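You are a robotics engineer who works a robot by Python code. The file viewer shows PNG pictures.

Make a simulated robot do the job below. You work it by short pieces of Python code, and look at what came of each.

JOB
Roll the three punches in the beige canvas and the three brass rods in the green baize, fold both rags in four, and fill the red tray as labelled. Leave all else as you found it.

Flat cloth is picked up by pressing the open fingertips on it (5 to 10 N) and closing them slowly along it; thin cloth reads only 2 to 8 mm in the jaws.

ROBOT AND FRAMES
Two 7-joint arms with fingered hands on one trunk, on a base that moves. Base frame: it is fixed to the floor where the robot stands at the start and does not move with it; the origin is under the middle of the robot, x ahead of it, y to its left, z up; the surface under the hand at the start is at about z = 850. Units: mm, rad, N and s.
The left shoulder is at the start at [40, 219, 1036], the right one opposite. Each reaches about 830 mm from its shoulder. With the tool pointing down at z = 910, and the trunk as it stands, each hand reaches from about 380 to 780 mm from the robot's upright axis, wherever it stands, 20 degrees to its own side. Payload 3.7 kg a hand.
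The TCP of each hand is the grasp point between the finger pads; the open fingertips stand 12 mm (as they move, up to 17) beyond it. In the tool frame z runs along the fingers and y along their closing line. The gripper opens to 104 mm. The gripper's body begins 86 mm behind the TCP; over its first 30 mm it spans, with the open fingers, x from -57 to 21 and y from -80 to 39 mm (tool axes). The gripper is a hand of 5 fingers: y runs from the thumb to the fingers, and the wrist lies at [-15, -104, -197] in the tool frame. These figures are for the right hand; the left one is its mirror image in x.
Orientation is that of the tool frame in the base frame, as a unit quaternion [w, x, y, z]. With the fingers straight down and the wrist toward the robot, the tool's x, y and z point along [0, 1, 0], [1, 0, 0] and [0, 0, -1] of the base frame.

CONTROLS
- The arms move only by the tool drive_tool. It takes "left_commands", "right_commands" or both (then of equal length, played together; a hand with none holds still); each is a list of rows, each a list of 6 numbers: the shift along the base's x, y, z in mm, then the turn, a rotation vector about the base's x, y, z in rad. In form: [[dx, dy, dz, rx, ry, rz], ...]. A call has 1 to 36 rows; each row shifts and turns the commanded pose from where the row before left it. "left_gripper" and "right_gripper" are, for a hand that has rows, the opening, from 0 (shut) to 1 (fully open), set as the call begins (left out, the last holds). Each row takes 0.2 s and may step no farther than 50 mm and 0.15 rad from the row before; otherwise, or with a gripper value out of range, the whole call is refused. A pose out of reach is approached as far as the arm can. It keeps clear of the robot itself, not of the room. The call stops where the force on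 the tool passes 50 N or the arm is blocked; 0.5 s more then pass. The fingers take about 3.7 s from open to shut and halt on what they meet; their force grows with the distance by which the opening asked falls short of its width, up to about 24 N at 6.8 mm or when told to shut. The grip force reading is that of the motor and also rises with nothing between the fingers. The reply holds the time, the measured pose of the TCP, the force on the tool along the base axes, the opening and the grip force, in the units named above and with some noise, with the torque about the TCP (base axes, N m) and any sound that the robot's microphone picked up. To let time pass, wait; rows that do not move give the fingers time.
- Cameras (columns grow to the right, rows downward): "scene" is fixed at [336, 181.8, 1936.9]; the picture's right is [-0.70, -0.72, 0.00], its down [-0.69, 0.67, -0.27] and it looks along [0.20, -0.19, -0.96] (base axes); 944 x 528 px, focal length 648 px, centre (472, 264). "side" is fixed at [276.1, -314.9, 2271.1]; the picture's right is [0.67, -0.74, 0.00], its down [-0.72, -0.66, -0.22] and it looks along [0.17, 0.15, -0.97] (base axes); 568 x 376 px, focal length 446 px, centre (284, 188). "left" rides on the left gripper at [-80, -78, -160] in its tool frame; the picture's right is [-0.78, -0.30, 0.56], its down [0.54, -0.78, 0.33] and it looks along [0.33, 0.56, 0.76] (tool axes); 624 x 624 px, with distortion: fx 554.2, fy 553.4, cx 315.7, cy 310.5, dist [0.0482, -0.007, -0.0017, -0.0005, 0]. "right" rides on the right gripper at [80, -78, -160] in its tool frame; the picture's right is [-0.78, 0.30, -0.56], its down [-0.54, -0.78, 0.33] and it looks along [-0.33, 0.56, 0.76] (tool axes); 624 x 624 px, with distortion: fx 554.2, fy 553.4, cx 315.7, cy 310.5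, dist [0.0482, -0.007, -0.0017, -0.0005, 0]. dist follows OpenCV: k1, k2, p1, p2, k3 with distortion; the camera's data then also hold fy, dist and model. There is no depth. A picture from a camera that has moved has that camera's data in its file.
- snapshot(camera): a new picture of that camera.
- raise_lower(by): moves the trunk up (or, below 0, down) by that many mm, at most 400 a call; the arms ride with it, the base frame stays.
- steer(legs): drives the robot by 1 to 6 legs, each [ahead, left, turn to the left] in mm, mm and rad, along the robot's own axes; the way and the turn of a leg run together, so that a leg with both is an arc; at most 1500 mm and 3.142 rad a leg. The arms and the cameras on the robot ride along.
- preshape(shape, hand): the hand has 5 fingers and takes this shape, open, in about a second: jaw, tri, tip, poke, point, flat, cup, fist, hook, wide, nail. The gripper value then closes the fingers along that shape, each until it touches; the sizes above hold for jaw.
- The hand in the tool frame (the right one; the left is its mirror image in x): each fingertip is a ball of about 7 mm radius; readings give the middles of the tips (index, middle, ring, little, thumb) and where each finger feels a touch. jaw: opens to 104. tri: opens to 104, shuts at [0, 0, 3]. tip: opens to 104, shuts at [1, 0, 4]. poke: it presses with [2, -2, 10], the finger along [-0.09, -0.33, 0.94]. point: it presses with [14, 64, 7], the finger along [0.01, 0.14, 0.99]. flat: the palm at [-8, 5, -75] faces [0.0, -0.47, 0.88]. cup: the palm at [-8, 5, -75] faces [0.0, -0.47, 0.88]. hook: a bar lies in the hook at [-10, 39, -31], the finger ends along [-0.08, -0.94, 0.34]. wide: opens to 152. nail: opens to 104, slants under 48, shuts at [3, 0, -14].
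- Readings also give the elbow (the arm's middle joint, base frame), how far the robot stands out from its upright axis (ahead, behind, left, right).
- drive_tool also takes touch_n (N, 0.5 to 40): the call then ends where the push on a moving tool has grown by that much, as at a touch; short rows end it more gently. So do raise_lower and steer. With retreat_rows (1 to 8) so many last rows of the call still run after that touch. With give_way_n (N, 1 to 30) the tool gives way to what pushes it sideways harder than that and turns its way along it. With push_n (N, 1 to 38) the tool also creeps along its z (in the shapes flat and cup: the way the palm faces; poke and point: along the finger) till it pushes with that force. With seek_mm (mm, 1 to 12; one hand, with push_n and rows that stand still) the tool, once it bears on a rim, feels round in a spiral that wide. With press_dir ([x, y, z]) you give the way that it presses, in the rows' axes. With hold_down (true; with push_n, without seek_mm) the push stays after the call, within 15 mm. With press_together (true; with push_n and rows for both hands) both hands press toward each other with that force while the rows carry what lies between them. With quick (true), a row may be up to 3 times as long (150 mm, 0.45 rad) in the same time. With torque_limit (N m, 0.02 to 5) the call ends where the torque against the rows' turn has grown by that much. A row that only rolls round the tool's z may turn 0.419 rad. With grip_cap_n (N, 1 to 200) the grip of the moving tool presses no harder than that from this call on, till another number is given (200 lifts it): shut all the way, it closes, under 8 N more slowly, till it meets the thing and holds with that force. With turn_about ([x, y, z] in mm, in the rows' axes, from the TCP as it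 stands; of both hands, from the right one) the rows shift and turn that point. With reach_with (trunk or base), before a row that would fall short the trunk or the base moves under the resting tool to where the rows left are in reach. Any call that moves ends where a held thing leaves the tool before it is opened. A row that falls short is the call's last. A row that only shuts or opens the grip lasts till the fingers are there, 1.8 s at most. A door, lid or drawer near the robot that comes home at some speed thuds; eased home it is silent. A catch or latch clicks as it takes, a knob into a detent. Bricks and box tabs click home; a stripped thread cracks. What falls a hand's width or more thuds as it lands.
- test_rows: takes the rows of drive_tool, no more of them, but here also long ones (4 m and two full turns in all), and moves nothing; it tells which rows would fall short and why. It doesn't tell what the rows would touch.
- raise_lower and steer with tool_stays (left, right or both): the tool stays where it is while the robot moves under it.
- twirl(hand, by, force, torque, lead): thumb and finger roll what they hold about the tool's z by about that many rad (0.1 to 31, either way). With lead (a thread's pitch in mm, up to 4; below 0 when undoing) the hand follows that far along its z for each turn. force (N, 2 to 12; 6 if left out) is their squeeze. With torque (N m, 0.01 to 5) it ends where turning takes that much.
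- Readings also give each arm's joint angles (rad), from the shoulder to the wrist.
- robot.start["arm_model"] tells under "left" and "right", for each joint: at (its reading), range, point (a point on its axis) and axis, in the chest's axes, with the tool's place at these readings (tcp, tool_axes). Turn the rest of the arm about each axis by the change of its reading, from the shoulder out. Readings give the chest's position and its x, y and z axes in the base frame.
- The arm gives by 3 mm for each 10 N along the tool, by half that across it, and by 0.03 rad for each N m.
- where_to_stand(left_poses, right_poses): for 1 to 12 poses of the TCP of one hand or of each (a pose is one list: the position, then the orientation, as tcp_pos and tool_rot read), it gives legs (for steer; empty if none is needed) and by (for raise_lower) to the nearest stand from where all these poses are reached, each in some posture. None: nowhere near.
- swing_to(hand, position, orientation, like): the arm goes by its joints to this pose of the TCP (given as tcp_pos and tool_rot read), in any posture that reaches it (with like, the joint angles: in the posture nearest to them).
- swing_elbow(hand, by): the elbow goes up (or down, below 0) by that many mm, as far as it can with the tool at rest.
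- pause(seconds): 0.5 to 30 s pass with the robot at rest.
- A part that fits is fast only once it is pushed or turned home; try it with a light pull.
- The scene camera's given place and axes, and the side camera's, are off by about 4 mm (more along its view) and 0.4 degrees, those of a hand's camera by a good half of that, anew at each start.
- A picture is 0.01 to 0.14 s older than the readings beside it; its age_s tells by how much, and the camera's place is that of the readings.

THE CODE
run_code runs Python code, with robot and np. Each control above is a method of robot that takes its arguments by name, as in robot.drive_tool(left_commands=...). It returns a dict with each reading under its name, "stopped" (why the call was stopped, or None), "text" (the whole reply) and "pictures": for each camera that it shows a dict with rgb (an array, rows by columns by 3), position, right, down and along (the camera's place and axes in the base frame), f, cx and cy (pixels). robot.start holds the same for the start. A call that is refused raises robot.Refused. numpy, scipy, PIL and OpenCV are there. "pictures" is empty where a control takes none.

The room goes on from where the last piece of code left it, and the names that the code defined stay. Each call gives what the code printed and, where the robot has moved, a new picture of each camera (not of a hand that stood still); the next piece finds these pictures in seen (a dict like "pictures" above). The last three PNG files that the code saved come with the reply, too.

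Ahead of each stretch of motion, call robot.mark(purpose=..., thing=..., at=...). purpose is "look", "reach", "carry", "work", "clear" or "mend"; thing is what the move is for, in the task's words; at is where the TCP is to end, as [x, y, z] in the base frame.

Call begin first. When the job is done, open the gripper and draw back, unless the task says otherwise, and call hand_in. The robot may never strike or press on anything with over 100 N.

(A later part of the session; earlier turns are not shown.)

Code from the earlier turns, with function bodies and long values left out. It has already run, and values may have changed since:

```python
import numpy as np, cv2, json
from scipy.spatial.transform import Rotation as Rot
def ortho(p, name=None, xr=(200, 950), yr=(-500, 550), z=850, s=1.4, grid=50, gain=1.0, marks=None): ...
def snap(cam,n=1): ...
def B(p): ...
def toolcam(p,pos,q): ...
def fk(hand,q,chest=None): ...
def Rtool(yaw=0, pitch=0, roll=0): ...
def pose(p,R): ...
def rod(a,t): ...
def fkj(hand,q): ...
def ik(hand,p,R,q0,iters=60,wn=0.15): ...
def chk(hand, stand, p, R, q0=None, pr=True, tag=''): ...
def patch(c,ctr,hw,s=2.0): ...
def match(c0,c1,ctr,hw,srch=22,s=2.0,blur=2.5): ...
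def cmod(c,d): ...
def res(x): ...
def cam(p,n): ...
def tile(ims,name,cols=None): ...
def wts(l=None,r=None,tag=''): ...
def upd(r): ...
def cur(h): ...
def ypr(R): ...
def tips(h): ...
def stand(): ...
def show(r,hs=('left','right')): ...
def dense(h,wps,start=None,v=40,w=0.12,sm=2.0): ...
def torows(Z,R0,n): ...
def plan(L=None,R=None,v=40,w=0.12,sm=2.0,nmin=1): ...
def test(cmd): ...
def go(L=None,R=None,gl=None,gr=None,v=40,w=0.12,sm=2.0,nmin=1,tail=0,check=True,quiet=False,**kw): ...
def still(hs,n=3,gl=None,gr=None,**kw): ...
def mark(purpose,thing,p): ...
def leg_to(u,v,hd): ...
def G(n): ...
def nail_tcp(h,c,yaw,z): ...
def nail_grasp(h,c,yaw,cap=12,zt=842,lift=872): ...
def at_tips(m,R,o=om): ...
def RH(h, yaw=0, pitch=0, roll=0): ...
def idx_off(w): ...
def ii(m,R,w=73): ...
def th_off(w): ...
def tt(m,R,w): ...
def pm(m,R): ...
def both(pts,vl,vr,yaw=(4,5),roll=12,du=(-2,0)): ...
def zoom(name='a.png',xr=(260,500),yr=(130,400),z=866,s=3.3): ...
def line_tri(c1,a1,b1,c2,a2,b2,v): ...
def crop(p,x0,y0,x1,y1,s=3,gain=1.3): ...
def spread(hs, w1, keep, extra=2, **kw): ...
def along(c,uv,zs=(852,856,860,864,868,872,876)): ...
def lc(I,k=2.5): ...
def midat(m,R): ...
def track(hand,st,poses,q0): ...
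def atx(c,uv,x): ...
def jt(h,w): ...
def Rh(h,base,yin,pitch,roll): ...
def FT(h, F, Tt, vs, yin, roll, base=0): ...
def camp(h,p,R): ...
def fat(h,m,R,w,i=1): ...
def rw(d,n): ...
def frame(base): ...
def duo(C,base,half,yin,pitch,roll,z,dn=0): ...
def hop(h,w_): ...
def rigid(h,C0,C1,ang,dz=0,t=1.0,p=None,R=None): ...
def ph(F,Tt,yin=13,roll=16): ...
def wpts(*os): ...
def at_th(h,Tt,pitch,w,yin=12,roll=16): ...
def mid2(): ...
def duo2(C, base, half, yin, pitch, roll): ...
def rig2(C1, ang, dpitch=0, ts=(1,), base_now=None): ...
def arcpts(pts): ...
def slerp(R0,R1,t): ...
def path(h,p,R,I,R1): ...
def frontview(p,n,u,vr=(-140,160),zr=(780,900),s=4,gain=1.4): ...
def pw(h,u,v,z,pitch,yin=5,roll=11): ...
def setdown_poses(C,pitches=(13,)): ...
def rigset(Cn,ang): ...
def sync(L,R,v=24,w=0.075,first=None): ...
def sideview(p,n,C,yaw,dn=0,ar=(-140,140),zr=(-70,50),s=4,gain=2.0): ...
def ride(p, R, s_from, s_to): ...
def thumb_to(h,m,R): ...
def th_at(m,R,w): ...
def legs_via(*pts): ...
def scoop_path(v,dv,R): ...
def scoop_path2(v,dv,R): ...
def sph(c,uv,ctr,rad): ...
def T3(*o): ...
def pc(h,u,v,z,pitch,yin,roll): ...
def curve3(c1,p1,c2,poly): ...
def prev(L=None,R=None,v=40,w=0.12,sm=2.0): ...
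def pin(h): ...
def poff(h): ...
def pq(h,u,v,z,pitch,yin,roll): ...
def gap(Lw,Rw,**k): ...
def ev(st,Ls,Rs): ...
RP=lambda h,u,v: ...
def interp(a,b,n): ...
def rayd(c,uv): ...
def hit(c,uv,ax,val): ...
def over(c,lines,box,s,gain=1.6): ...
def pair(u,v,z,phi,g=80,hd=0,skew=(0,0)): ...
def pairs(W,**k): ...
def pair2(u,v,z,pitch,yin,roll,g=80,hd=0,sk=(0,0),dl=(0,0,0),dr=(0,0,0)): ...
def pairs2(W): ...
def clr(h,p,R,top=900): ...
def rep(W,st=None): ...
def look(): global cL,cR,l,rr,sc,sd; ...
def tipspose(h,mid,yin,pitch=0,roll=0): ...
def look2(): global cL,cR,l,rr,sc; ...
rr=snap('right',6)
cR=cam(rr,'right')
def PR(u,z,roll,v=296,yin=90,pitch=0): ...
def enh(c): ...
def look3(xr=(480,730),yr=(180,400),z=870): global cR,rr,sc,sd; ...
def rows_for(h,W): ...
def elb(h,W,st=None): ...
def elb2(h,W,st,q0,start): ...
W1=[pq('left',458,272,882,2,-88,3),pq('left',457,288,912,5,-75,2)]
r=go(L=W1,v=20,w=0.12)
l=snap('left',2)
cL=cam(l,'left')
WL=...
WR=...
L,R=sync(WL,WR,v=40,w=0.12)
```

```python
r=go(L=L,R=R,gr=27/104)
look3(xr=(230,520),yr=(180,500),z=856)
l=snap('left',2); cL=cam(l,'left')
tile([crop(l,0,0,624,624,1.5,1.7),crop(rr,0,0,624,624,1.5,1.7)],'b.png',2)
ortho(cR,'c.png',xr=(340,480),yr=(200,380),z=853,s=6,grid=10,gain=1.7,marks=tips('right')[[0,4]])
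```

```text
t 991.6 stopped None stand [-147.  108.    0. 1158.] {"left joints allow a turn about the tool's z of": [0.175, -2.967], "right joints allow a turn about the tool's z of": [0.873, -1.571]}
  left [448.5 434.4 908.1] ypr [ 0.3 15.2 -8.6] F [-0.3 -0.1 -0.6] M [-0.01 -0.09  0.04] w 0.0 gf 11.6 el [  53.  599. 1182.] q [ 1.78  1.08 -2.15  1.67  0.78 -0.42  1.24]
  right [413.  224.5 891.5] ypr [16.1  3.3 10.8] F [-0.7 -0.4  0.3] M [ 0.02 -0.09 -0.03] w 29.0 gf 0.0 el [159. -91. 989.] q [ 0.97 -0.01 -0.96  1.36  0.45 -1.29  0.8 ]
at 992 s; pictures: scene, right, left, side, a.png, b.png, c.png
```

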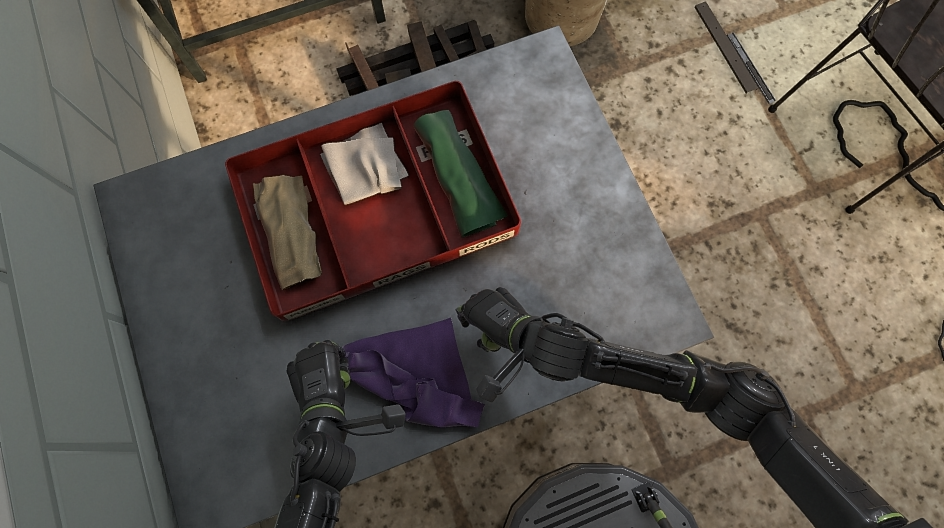

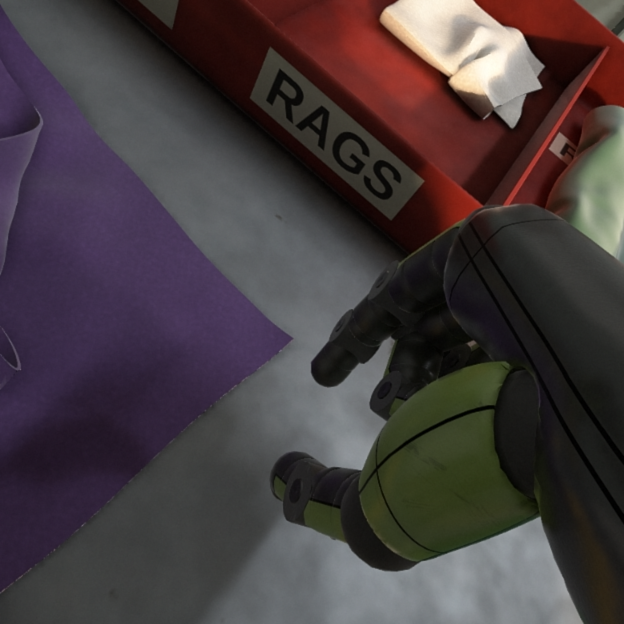

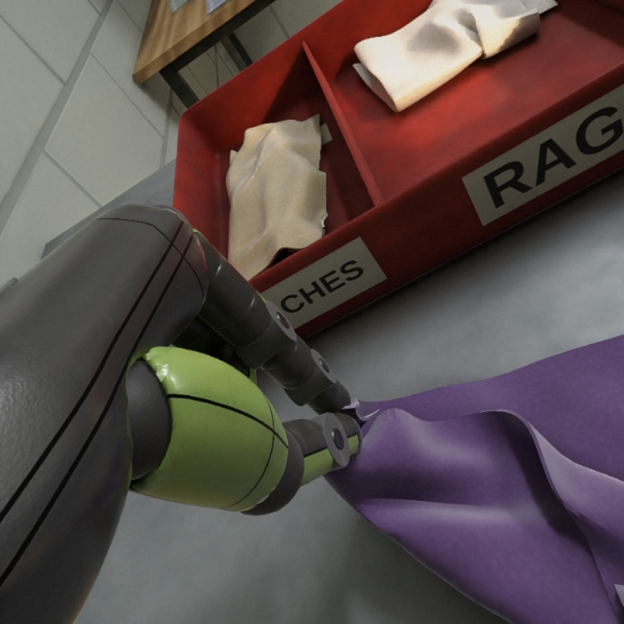

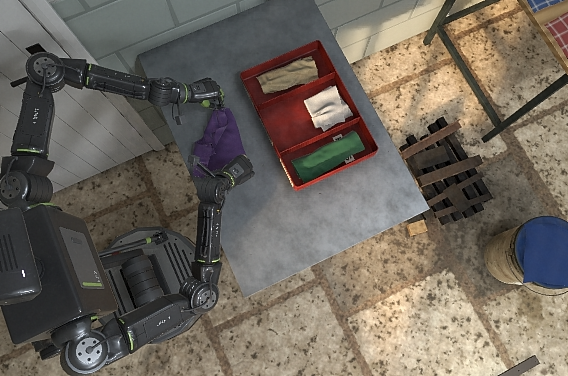

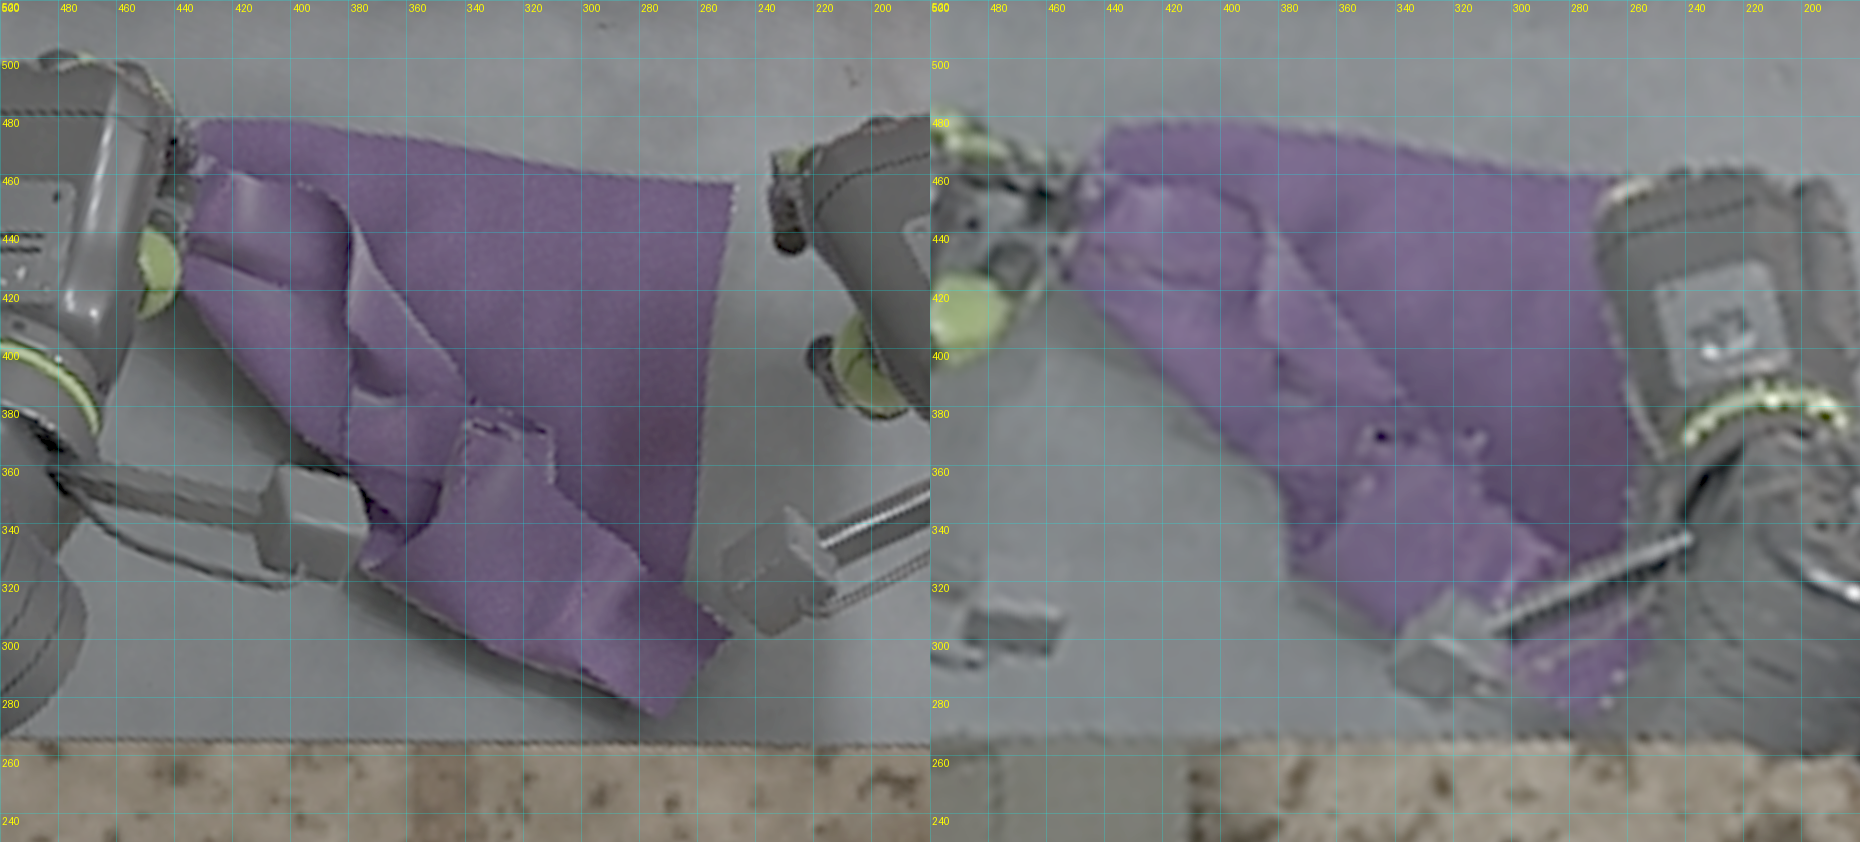

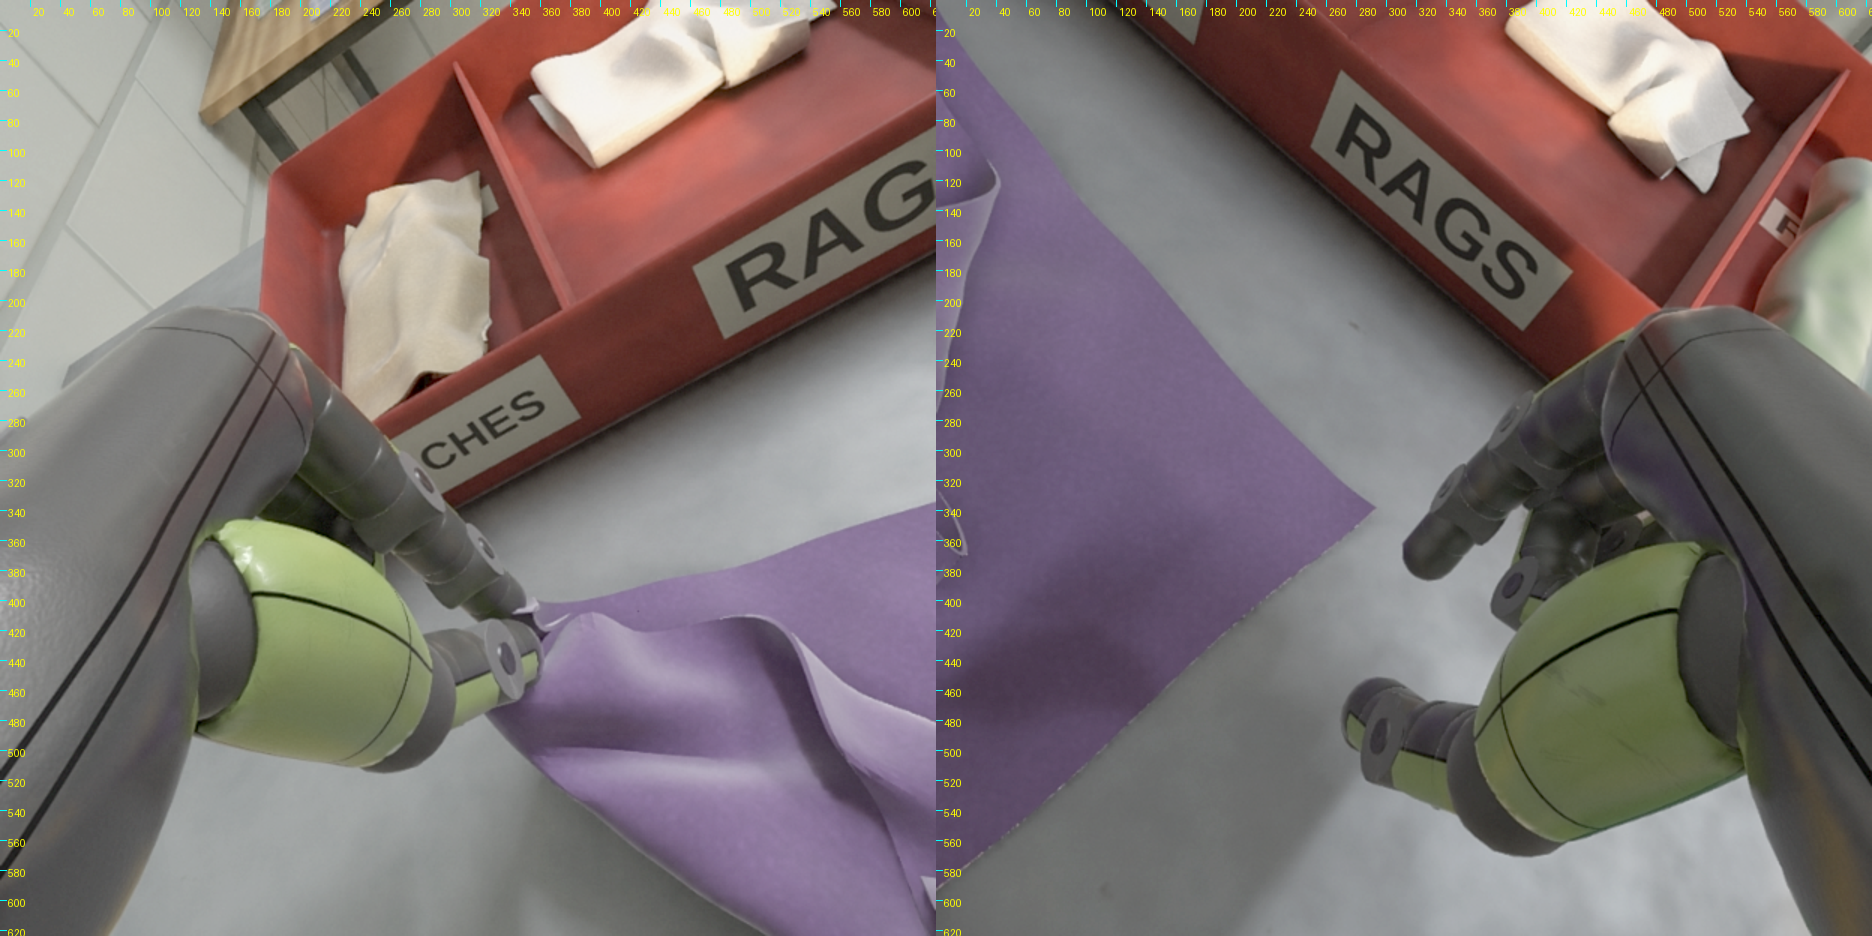

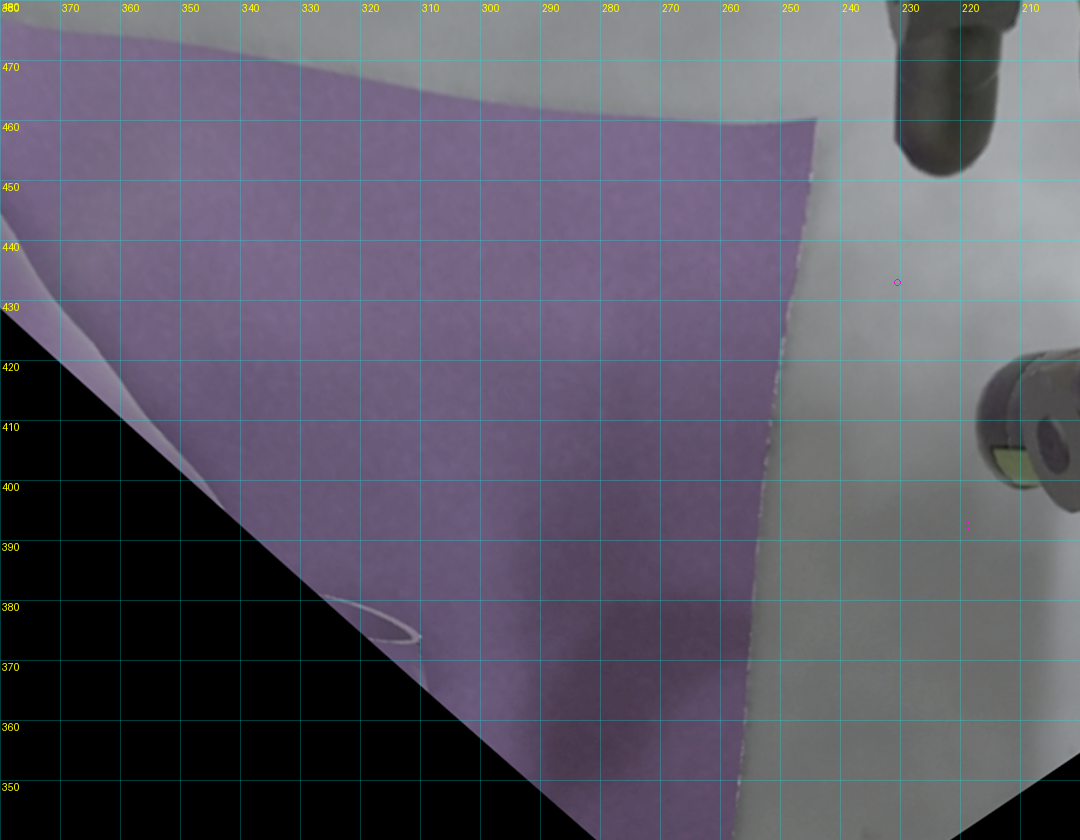

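```python
mark('reach','purple rag',(432,261,860))
W=[tipspose('right',(426,252,880),6,2,13),tipspose('right',(432,261,869),2,1.5,13)]
prev(None,W+[tipspose('right',(432,261,858),2,1.5,13)])
r=go(R=W,v=25)
r=upd(robot.drive_tool(right_commands=rw((0,0,-17.5),7),touch_n=2.5)); show(r,('right',))
r=upd(robot.drive_tool(right_commands=[[0.]*6]*4,push_n=6,press_dir=[0,0,-1])); show(r,('right',))
print(tips('right')[[0,4]])
rr=snap('right',2); cR=cam(rr,'right')
crop(rr,150,250,450,550,3,1.7).save('b.png')
```

```text
right err 0.0 margin 0.31 elbows [[176, -106, 1010], [189, -111, 1038], [194, -91, 1053], [194, -71, 1059], [193, -64, 1058]]
cam dist [132, 130, 125, 116, 102, 92, 86, 83, 83] tcp dist [213, 212, 208, 202, 192, 185, 182, 180, 181]
t 992.9 stopped None stand [-147.  108.    0. 1158.] {"right joints allow a turn about the tool's z of": [0.524, -1.396]}
  right [431.5 260.8 870.7] ypr [ 2.1  1.1 13.1] F [-0.6 -0.4  0.6] M [ 0.   -0.05 -0.02] w 29.0 gf 0.1 el [ 172.  -54. 1021.] q [ 1.09 -0.12 -1.15  1.12  0.44 -1.23  1.16]
t 994.5 stopped stopped in row 6 (right hand): the force on the tool changed by as much as was asked; the commanded pose now lies on the row's line, as far along as the tool got stand [-147.  108.    0. 1159.] {"right joints allow a turn about the tool's z of": [0.524, -1.396], 'stopped in row 6 (right hand)': "the force on the tool changed by as much as was asked; the commanded pose now lies on the row's line, as far along as the tool got"}
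  right [431.7 261.2 860.7] ypr [ 2.2  1.1 13.1] F [-0.7 -0.4  0.8] M [ 0.01 -0.06 -0.01] w 25.2 gf 7.4 el [ 180.  -60. 1037.] q [ 1.15 -0.1  -1.29  1.1   0.52 -1.17  1.24]
t 995.9 stopped None stand [-147.  108.    0. 1159.] {'left_mean force': [-0.42, 0.04, -0.64], 'right_mean force': [0.32, -0.67, 4.99], 'right_touch': [None, None, None, None, [-4.8, -22.3, 11.7]], "right joints allow a turn about the tool's z of": [0.524, -1.396]}
  right [432.5 261.3 861.1] ypr [ 2.2  1.2 13.3] F [ 1.2 -0.6  6.4] M [0.03 0.05 0.01] w 28.7 gf 0.0 el [ 180.  -60. 1036.] q [ 1.15 -0.1  -1.28  1.09  0.52 -1.16  1.24]
[[453.45781445 263.17686511 857.47627144]
 [412.9860734  261.56492962 857.2316483 ]]
at 996 s; pictures: scene, right, side, b.png
```

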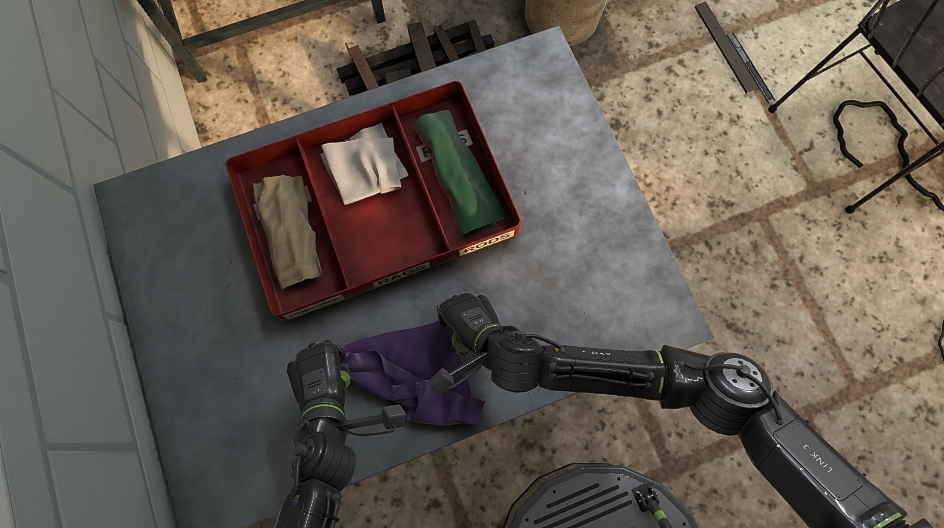

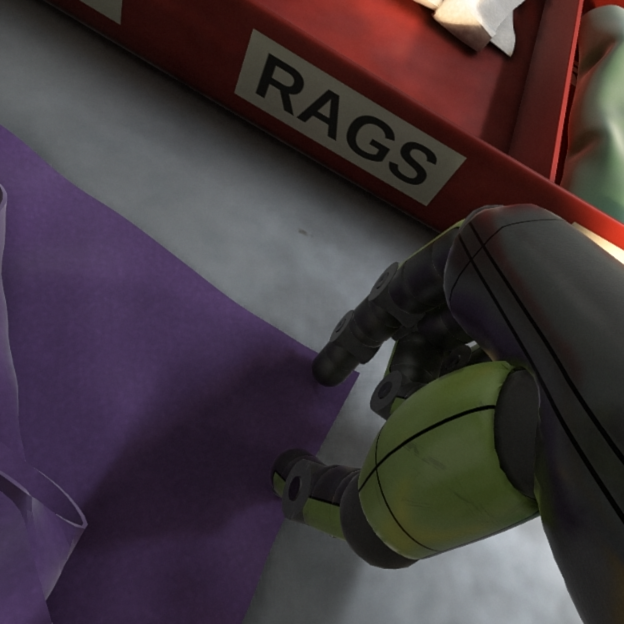

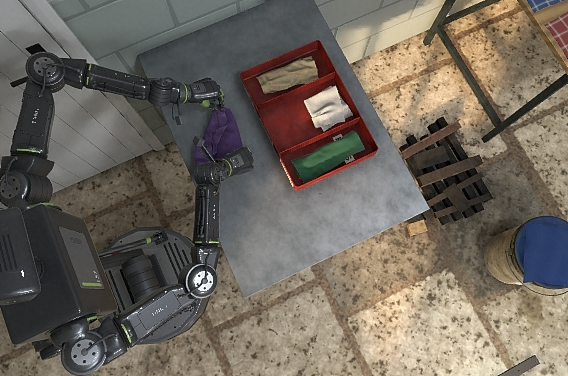

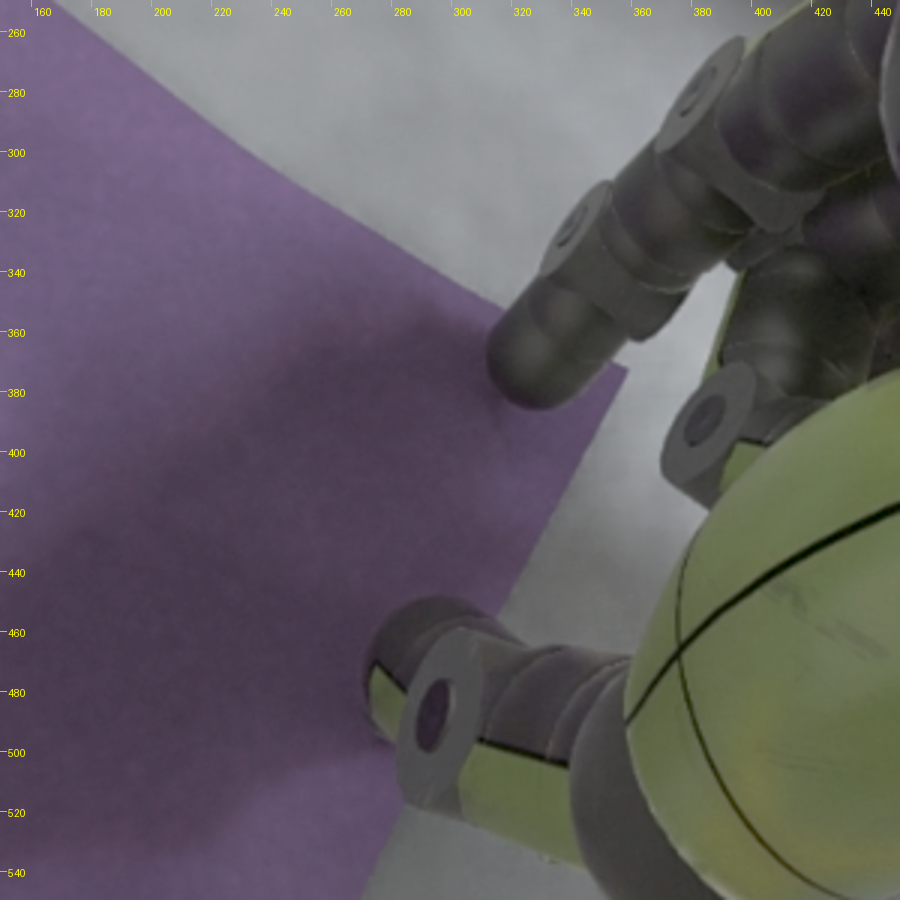

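```python
p,R=cur('right')
R2=RH('right',2,0,13)
rv=Rot.from_matrix(R2@R.T).as_rotvec()
rows=[list(map(float,np.r_[0,0,0,B(rv)]))]+[[0.]*6]*1
r=upd(robot.drive_tool(right_commands=rows,push_n=6,press_dir=[0,0,-1])); show(r,('right',))
print(tips('right')[[0,4]])
r=upd(robot.drive_tool(right_commands=[[0.]*6]*8,push_n=6,press_dir=[0,0,-1],right_gripper=0)); show(r,('right',))
print(tips('right')[[0,4]])
rr=snap('right',2); cR=cam(rr,'right')
crop(rr,150,250,450,550,3,1.9).save('b.png')
```

```text
t 996.5 stopped None stand [-147.  108.    0. 1159.] {'right_touch': [None, None, None, None, [-5.5, -24.6, 12.0]], "right joints allow a turn about the tool's z of": [0.698, -1.396]}
  right [432.8 261.8 861.1] ypr [ 1.6 -0.  12.9] F [ 0.6 -0.6  5.9] M [-0.02 -0.04 -0.02] w 29.7 gf 0.1 el [ 180.  -55. 1039.] q [ 1.16 -0.12 -1.28  1.06  0.55 -1.18  1.23]
[[452.93801293 262.5976398  857.9577747 ]
 [409.43835771 261.96757555 858.01268156]]
t 1003.0 stopped None stand [-147.  108.    0. 1159.] {'left_mean force': [-0.43, 0.0, -0.65], 'right_mean force': [-1.05, -0.15, 5.91], 'right_touch': [None, None, None, None, [-6.1, -23.2, 12.0]], "right joints allow a turn about the tool's z of": [0.698, -1.396]}
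  right [432.2 261.7 861.4] ypr [ 1.7  0.1 12.9] F [-0.7 -0.4  6. ] M [ 0.01 -0.08 -0.03] w 27.3 gf 0.0 el [ 179.  -56. 1039.] q [ 1.16 -0.12 -1.28  1.07  0.54 -1.18  1.23]
[[453.32975997 263.38664247 857.18571689]
 [410.45613494 261.82501453 857.52275582]]
at 1003 s; pictures: scene, side, b.png
```

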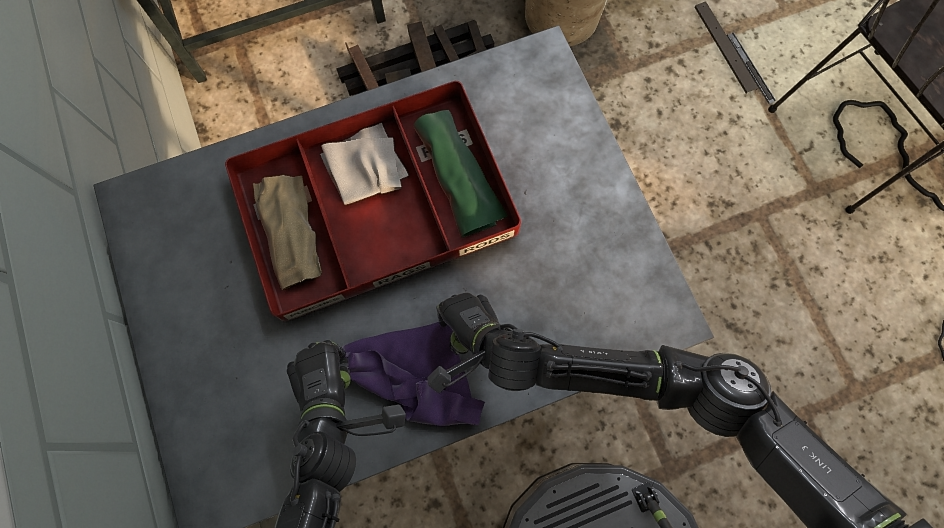

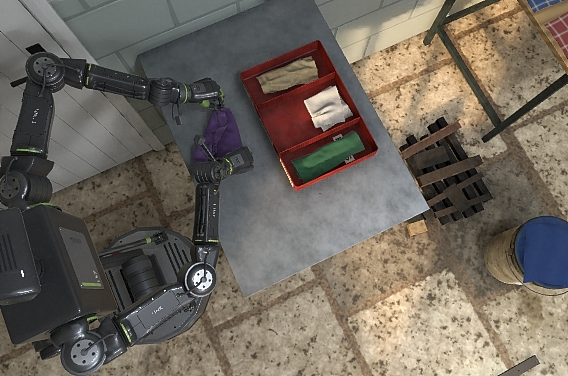

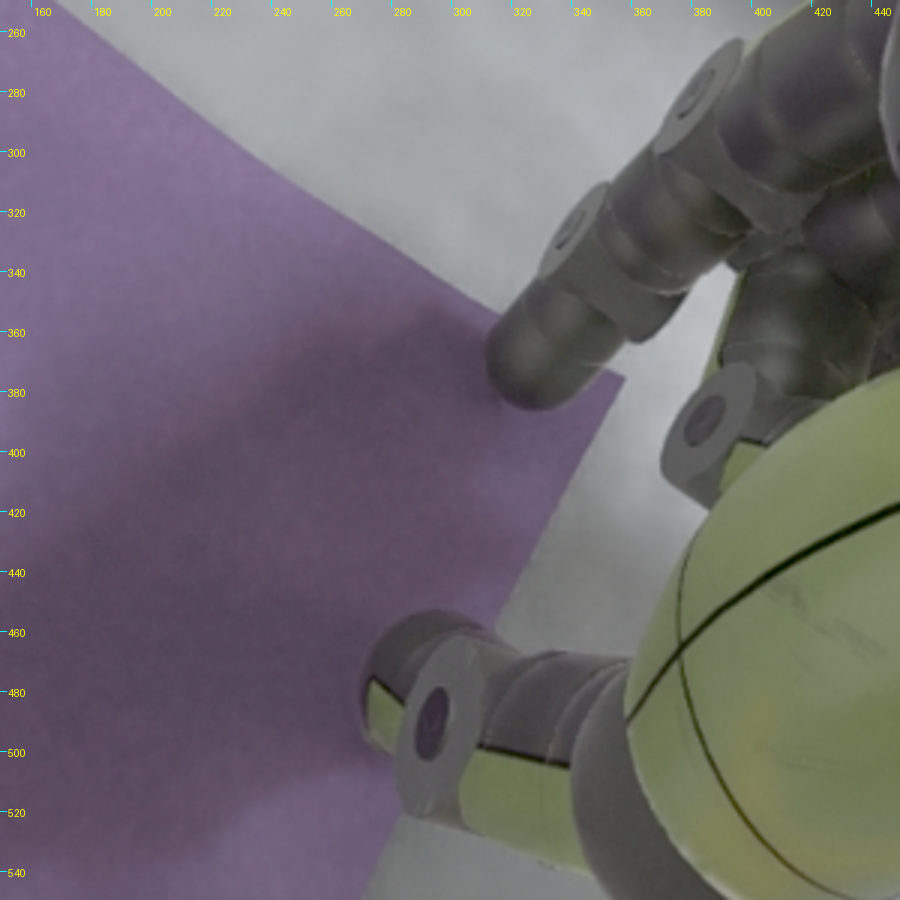

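```python
print(r['text'])
```

```text
t: 1003.0
left_tcp_pos: [579.1, 232.7, 908.2]
left_tool_rot: [0.151, 0.825, 0.545, 0.012]
left_force: [-0.3, 0.0, -0.6]
left_mean force: [-0.43, 0.0, -0.65]
left_moment: [-0.03, -0.08, 0.05]
left_grip_width: 0.0
left_grasp_force: 12.3
left_shape: tip
left_fingertips: [[-2.1, 3.2, 5.0], [7.9, -2.2, -59.3], [24.7, -4.5, -65.7], [36.8, -6.3, -71.4], [-0.5, -9.3, 3.5]]
left_joint angles: [1.777, 1.079, -2.149, 1.665, 0.777, -0.421, 1.243]
left_elbow: [274.9, 534.0, 1182.8]
right_tcp_pos: [499.0, 79.0, 861.4]
right_tool_rot: [-0.063, 0.816, 0.566, 0.093]
right_force: [-0.8, -0.1, 6.0]
right_mean force: [-1.05, -0.15, 5.91]
right_moment: [-0.02, -0.08, -0.03]
right_grip_width: 27.3
right_grasp_force: 0.0
right_shape: tip
right_fingertips: [[0.1, 21.2, 4.4], [-7.3, -3.2, -47.2], [-24.6, -6.5, -56.3], [-35.8, -8.4, -61.8], [-0.1, -21.7, 3.9]]
right_touch: [-, -, -, -, [-6.1, -23.2, 12.0]]
right_joint angles: [1.157, -0.117, -1.278, 1.066, 0.543, -1.176, 1.232]
right_elbow: [144.8, -120.1, 1039.0]
right joints allow a turn about the tool's z of: [0.698, -1.396]
trunk travel left (down, up): [-396.0, 76.0]
robot x, y, heading: [-95.3, 155.0, -0.387]
stands out: [630.0, 350.0, 570.0, 280.0]
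chest position: [-94.8, 156.7, 1159.1]
chest axes: [[0.9267, -0.3758, -0.0019], [0.3758, 0.9267, -0.0021], [0.0026, 0.0012, 1.0]]
at 1003 s; pictures: none, as the robot has not moved
```

```python
r=upd(robot.drive_tool(right_commands=[[0.]*6]*4,push_n=5,press_dir=[0,0,-1],right_gripper=0,grip_cap_n=200)); show(r,('right',))
print(tips('right')[[0,4]])
rr=snap('right',2); cR=cam(rr,'right')
crop(rr,150,250,450,550,3,1.9).save('b.png')
```

```text
t 1004.4 stopped None stand [-147.  108.    0. 1159.] {'left_mean force': [-0.45, 0.02, -0.66], 'right_mean force': [-0.5, -0.15, 5.32], "right joints allow a turn about the tool's z of": [0.698, -1.396]}
  right [431.9 261.5 861.3] ypr [ 1.6 -0.  12.9] F [-0.5  0.1  3.8] M [-0.01 -0.07 -0.03] w 27.6 gf 0.0 el [ 179.  -56. 1039.] q [ 1.16 -0.12 -1.28  1.07  0.55 -1.18  1.23]
[[453.07896922 263.16007856 857.02359714]
 [410.11269419 261.38624151 858.55745273]]
at 1004 s; pictures: scene, side, b.png
```

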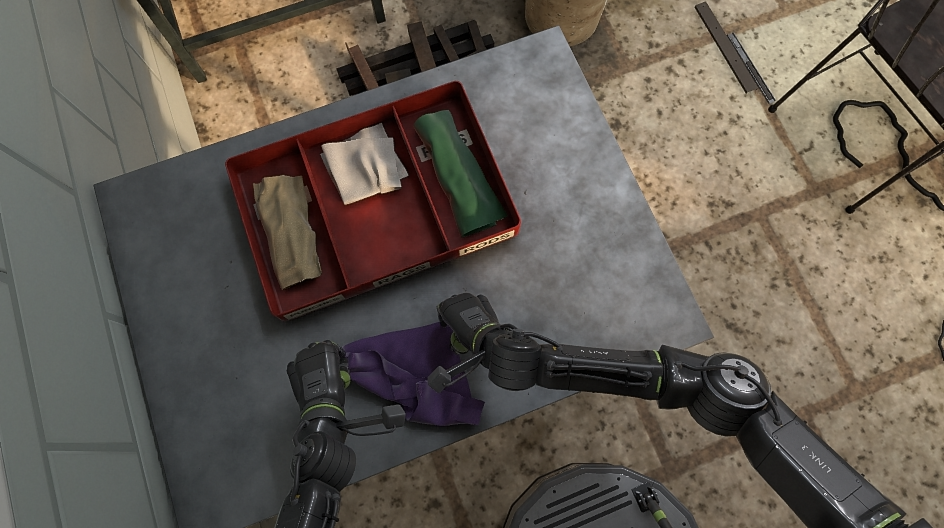

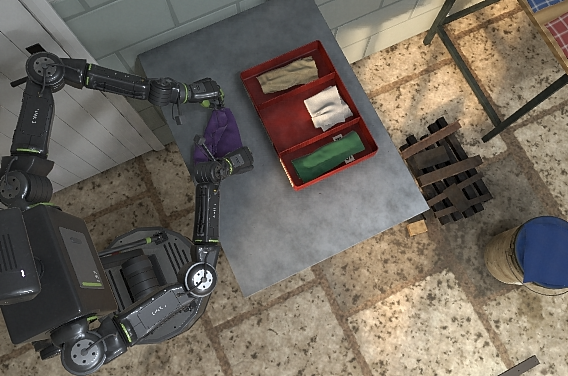

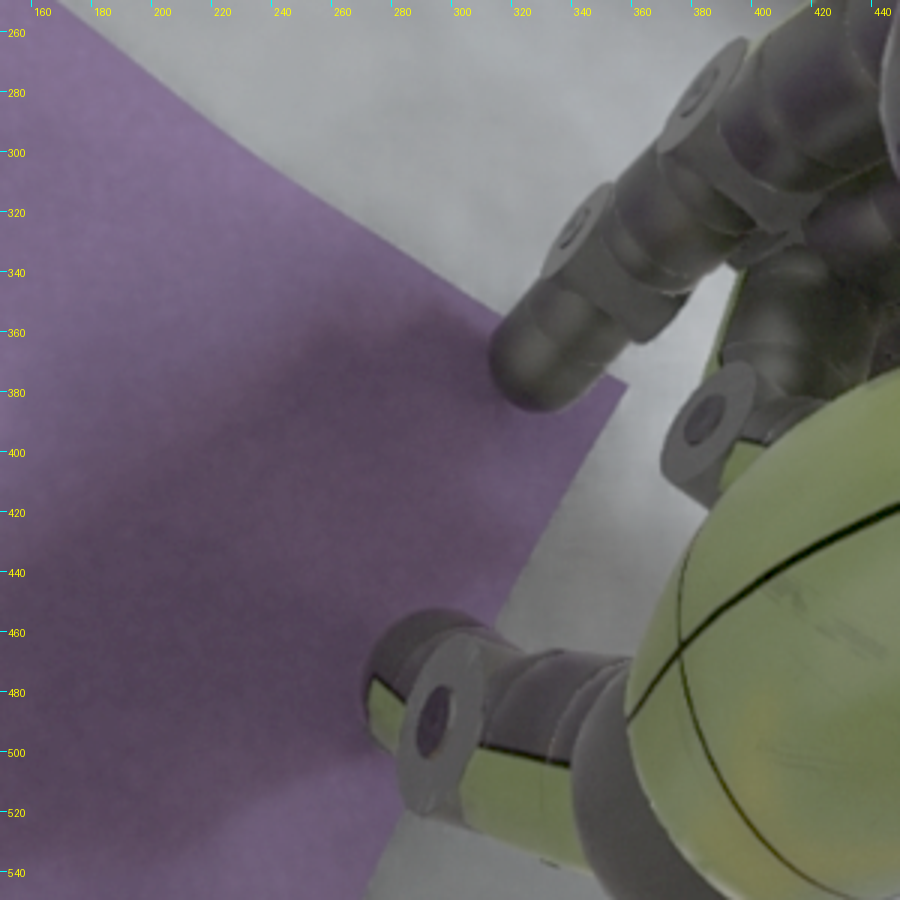

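```python
mark('mend','purple rag',(432,263,860))
r=upd(robot.drive_tool(right_commands=rw((-1,2,4),1)+[[0.]*6]*1,right_gripper=32/104)); show(r,('right',))
r=upd(robot.drive_tool(right_commands=[[0.]*6]*5,push_n=5,press_dir=[0,0,-1])); show(r,('right',))
print(tips('right')[[0,4]])
r=upd(robot.drive_tool(right_commands=[[0.]*6]*5,push_n=5,press_dir=[0,0,-1],right_gripper=0)); show(r,('right',))
print(tips('right')[[0,4]])
rr=snap('right',2); cR=cam(rr,'right')
crop(rr,150,250,450,550,3,1.9).save('b.png')
```

```text
t 1005.2 stopped None stand [-147.  108.    0. 1159.] {"right joints allow a turn about the tool's z of": [0.698, -1.396]}
  right [430.5 263.2 863.4] ypr [ 1.6 -0.2 12.7] F [-0.8 -0.1  0.7] M [-0.01 -0.08 -0.04] w 31.1 gf 0.1 el [ 182.  -57. 1045.] q [ 1.18 -0.11 -1.31  1.07  0.57 -1.18  1.25]
t 1006.5 stopped None stand [-147.  108.    0. 1159.] {'left_mean force': [-0.43, 0.03, -0.65], 'right_mean force': [-0.59, -0.01, 3.27], "right joints allow a turn about the tool's z of": [0.698, -1.396]}
  right [431.2 263.  861.6] ypr [ 1.8  0.1 12.8] F [-0.4 -0.2  4.9] M [ 0.   -0.12 -0.01] w 31.5 gf 0.1 el [ 182.  -56. 1043.] q [ 1.17 -0.11 -1.31  1.07  0.56 -1.17  1.25]
[[454.64731423 264.74695275 858.58161932]
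 [406.58526537 262.78979741 858.30054552]]
t 1009.6 stopped None stand [-147.  108.    0. 1159.] {'left_mean force': [-0.45, -0.04, -0.71], 'right_mean force': [-0.62, 0.16, 4.4], "right joints allow a turn about the tool's z of": [0.698, -1.396]}
  right [430.6 263.6 861.1] ypr [ 1.8 -0.1 12.8] F [-1.   0.1  4.8] M [ 0.03 -0.02  0.  ] w 0.0 gf 24.1 el [ 181.  -56. 1043.] q [ 1.17 -0.12 -1.31  1.06  0.56 -1.17  1.25]
[[433.19358919 267.08457698 857.14127207]
 [427.61803398 259.86360739 857.90989575]]
at 1010 s; pictures: scene, right, side, b.png
```

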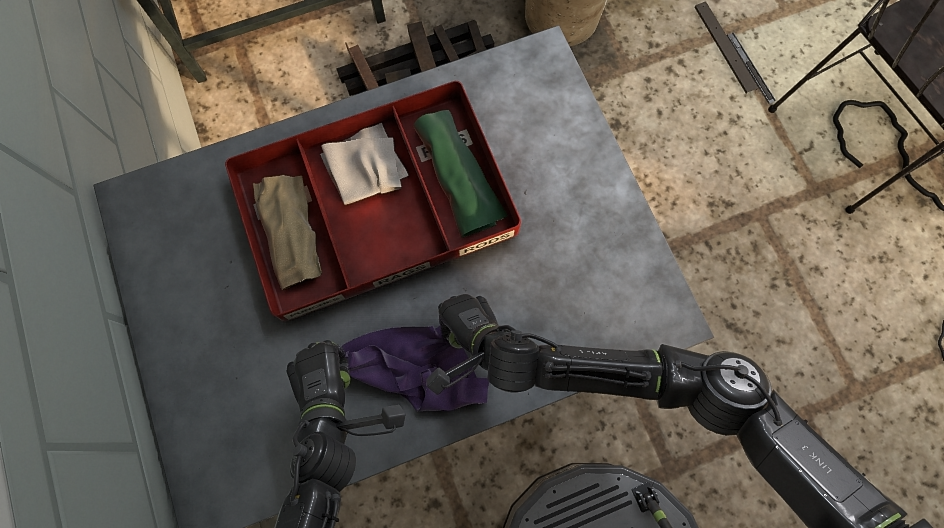

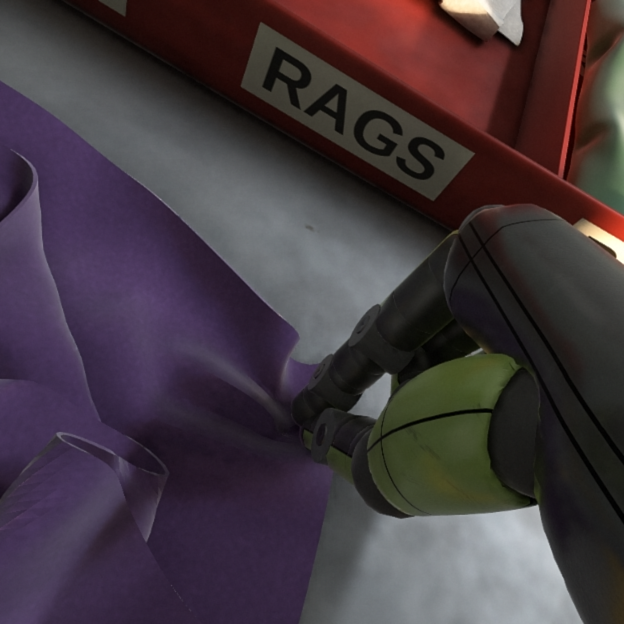

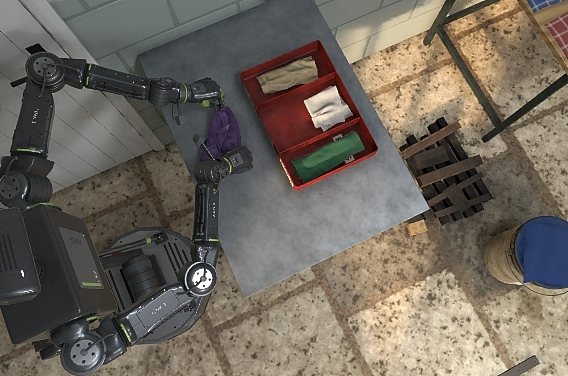

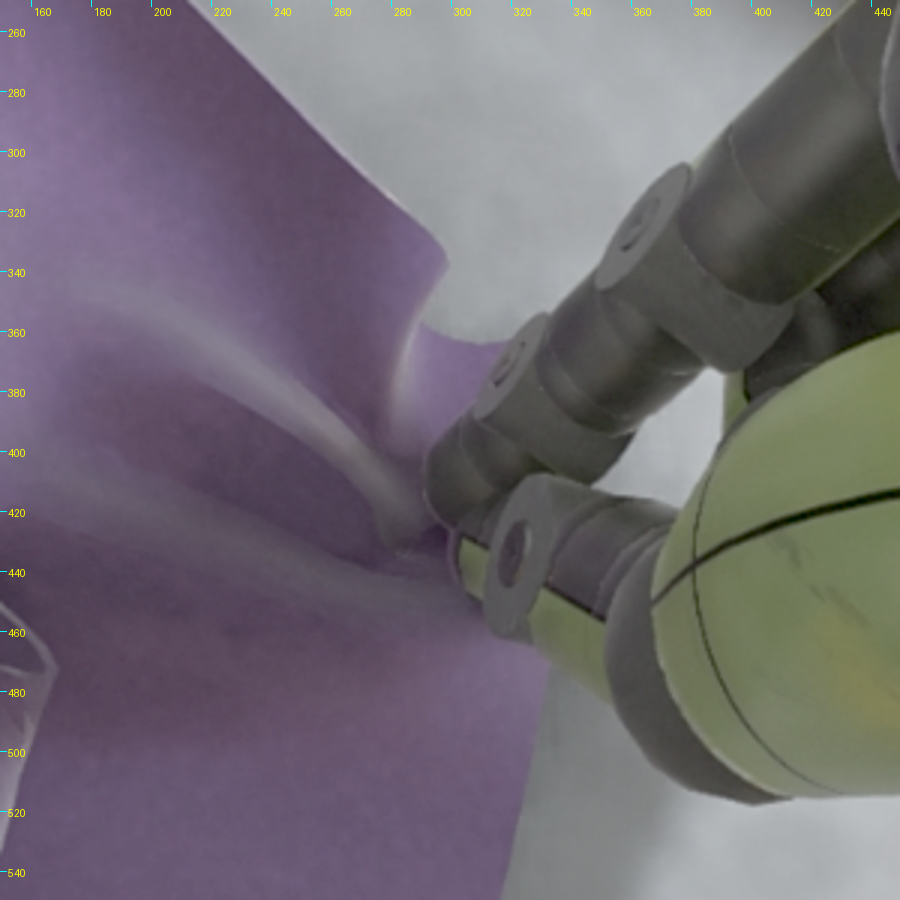

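```python
mark('carry','purple rag',(380,170,1130))
print(poff('right'))
WR=[pq('right',430,262,875,2,3,13),pq('right',436,255,910,12,10,13)]
r=go(R=WR,v=15,grip_cap_n=12)
print(tips('right')[[0,4]])
rr=snap('right',2); cR=cam(rr,'right')
crop(rr,0,0,624,624,1.5,1.9).save('b.png')
```

```text
[-0.95 -0.2   3.45]
t 1011.3 stopped None stand [-147.  108.    0. 1159.] {"right joints allow a turn about the tool's z of": [1.047, -0.698]}
  right [435.7 255.1 911. ] ypr [ 9.9 11.9 13.1] F [-0.6 -0.4  0.3] M [ 0.02 -0.07 -0.02] w 0.0 gf 3.4 el [ 197. -103. 1072.] q [ 1.28  0.04 -1.45  1.32  0.54 -1.06  1.33]
[[439.71739716 258.68455714 908.22329224]
 [431.49117341 251.58703306 906.4       ]]
at 1012 s; pictures: scene, right, side, b.png
```

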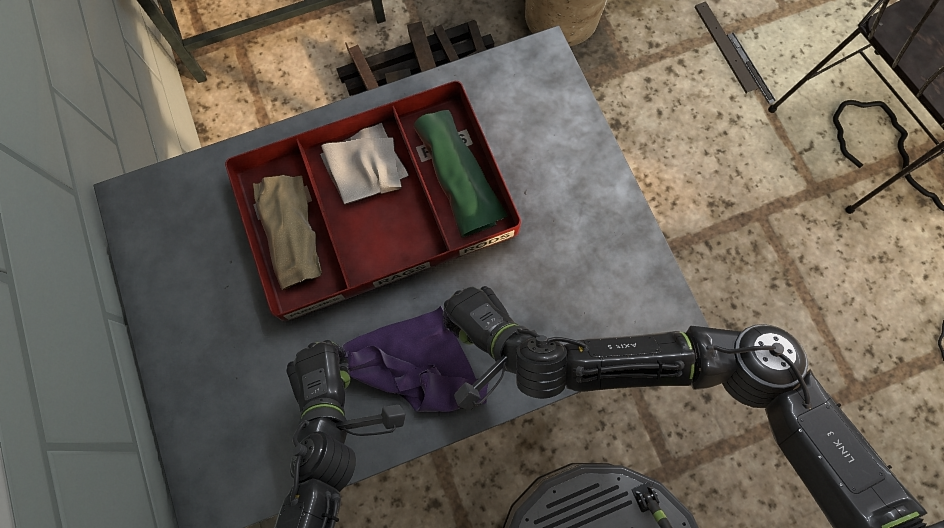

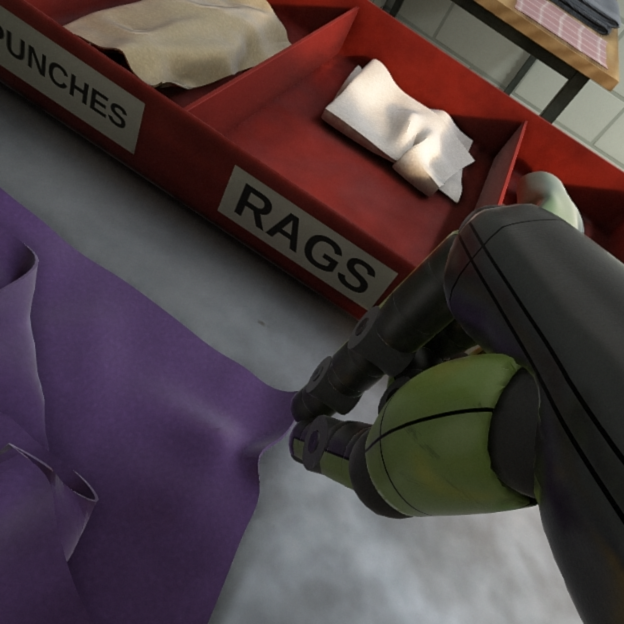

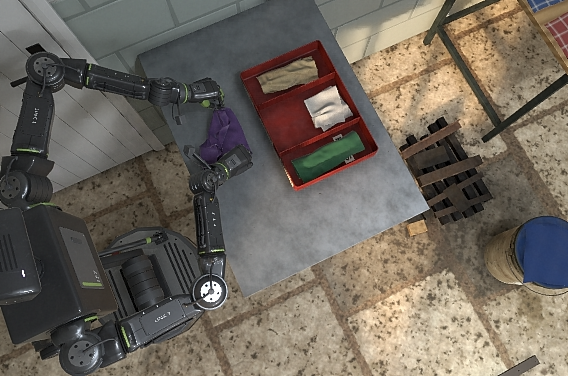

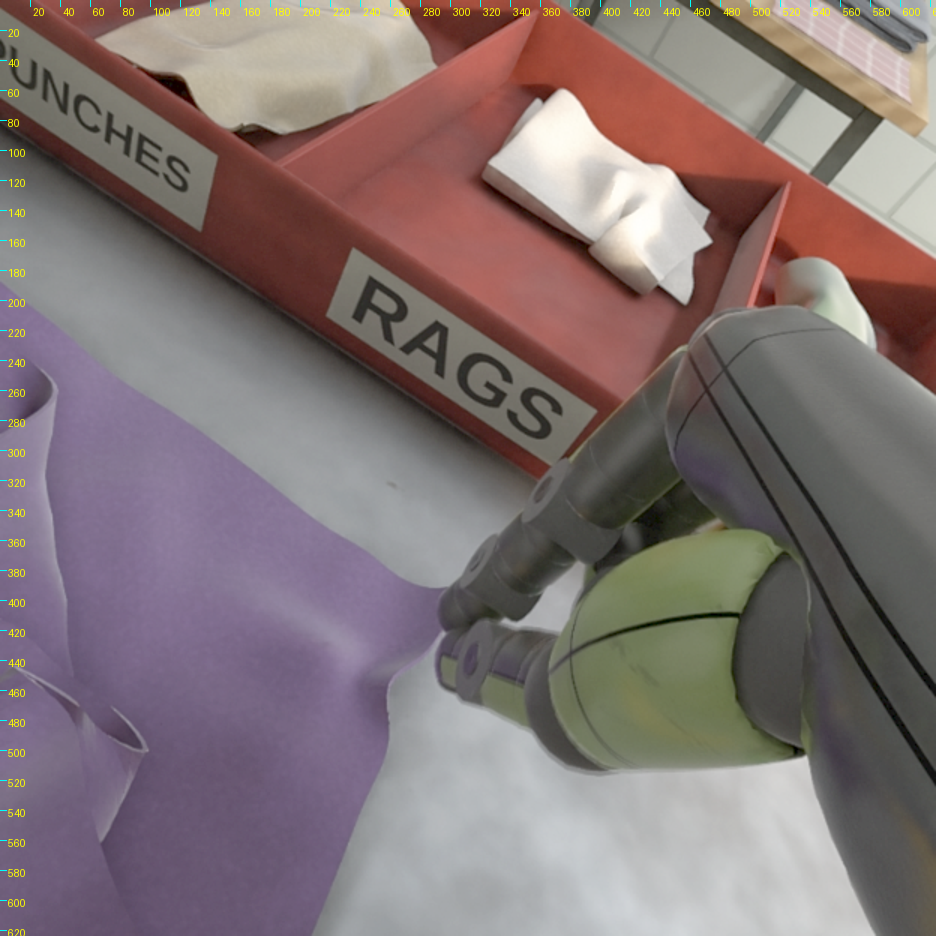

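```python
ortho(cR,'c.png',xr=(360,500),yr=(200,380),z=854,s=6,grid=10,gain=1.9,marks=tips('right')[[0,4]])
l=snap('left',2); cL=cam(l,'left')
look3(xr=(280,500),yr=(200,460),z=854)
crop(l,0,0,624,624,1.5,1.9).save('b.png')
```

```text
at 1014 s; pictures: c.png, a.png, b.png
```

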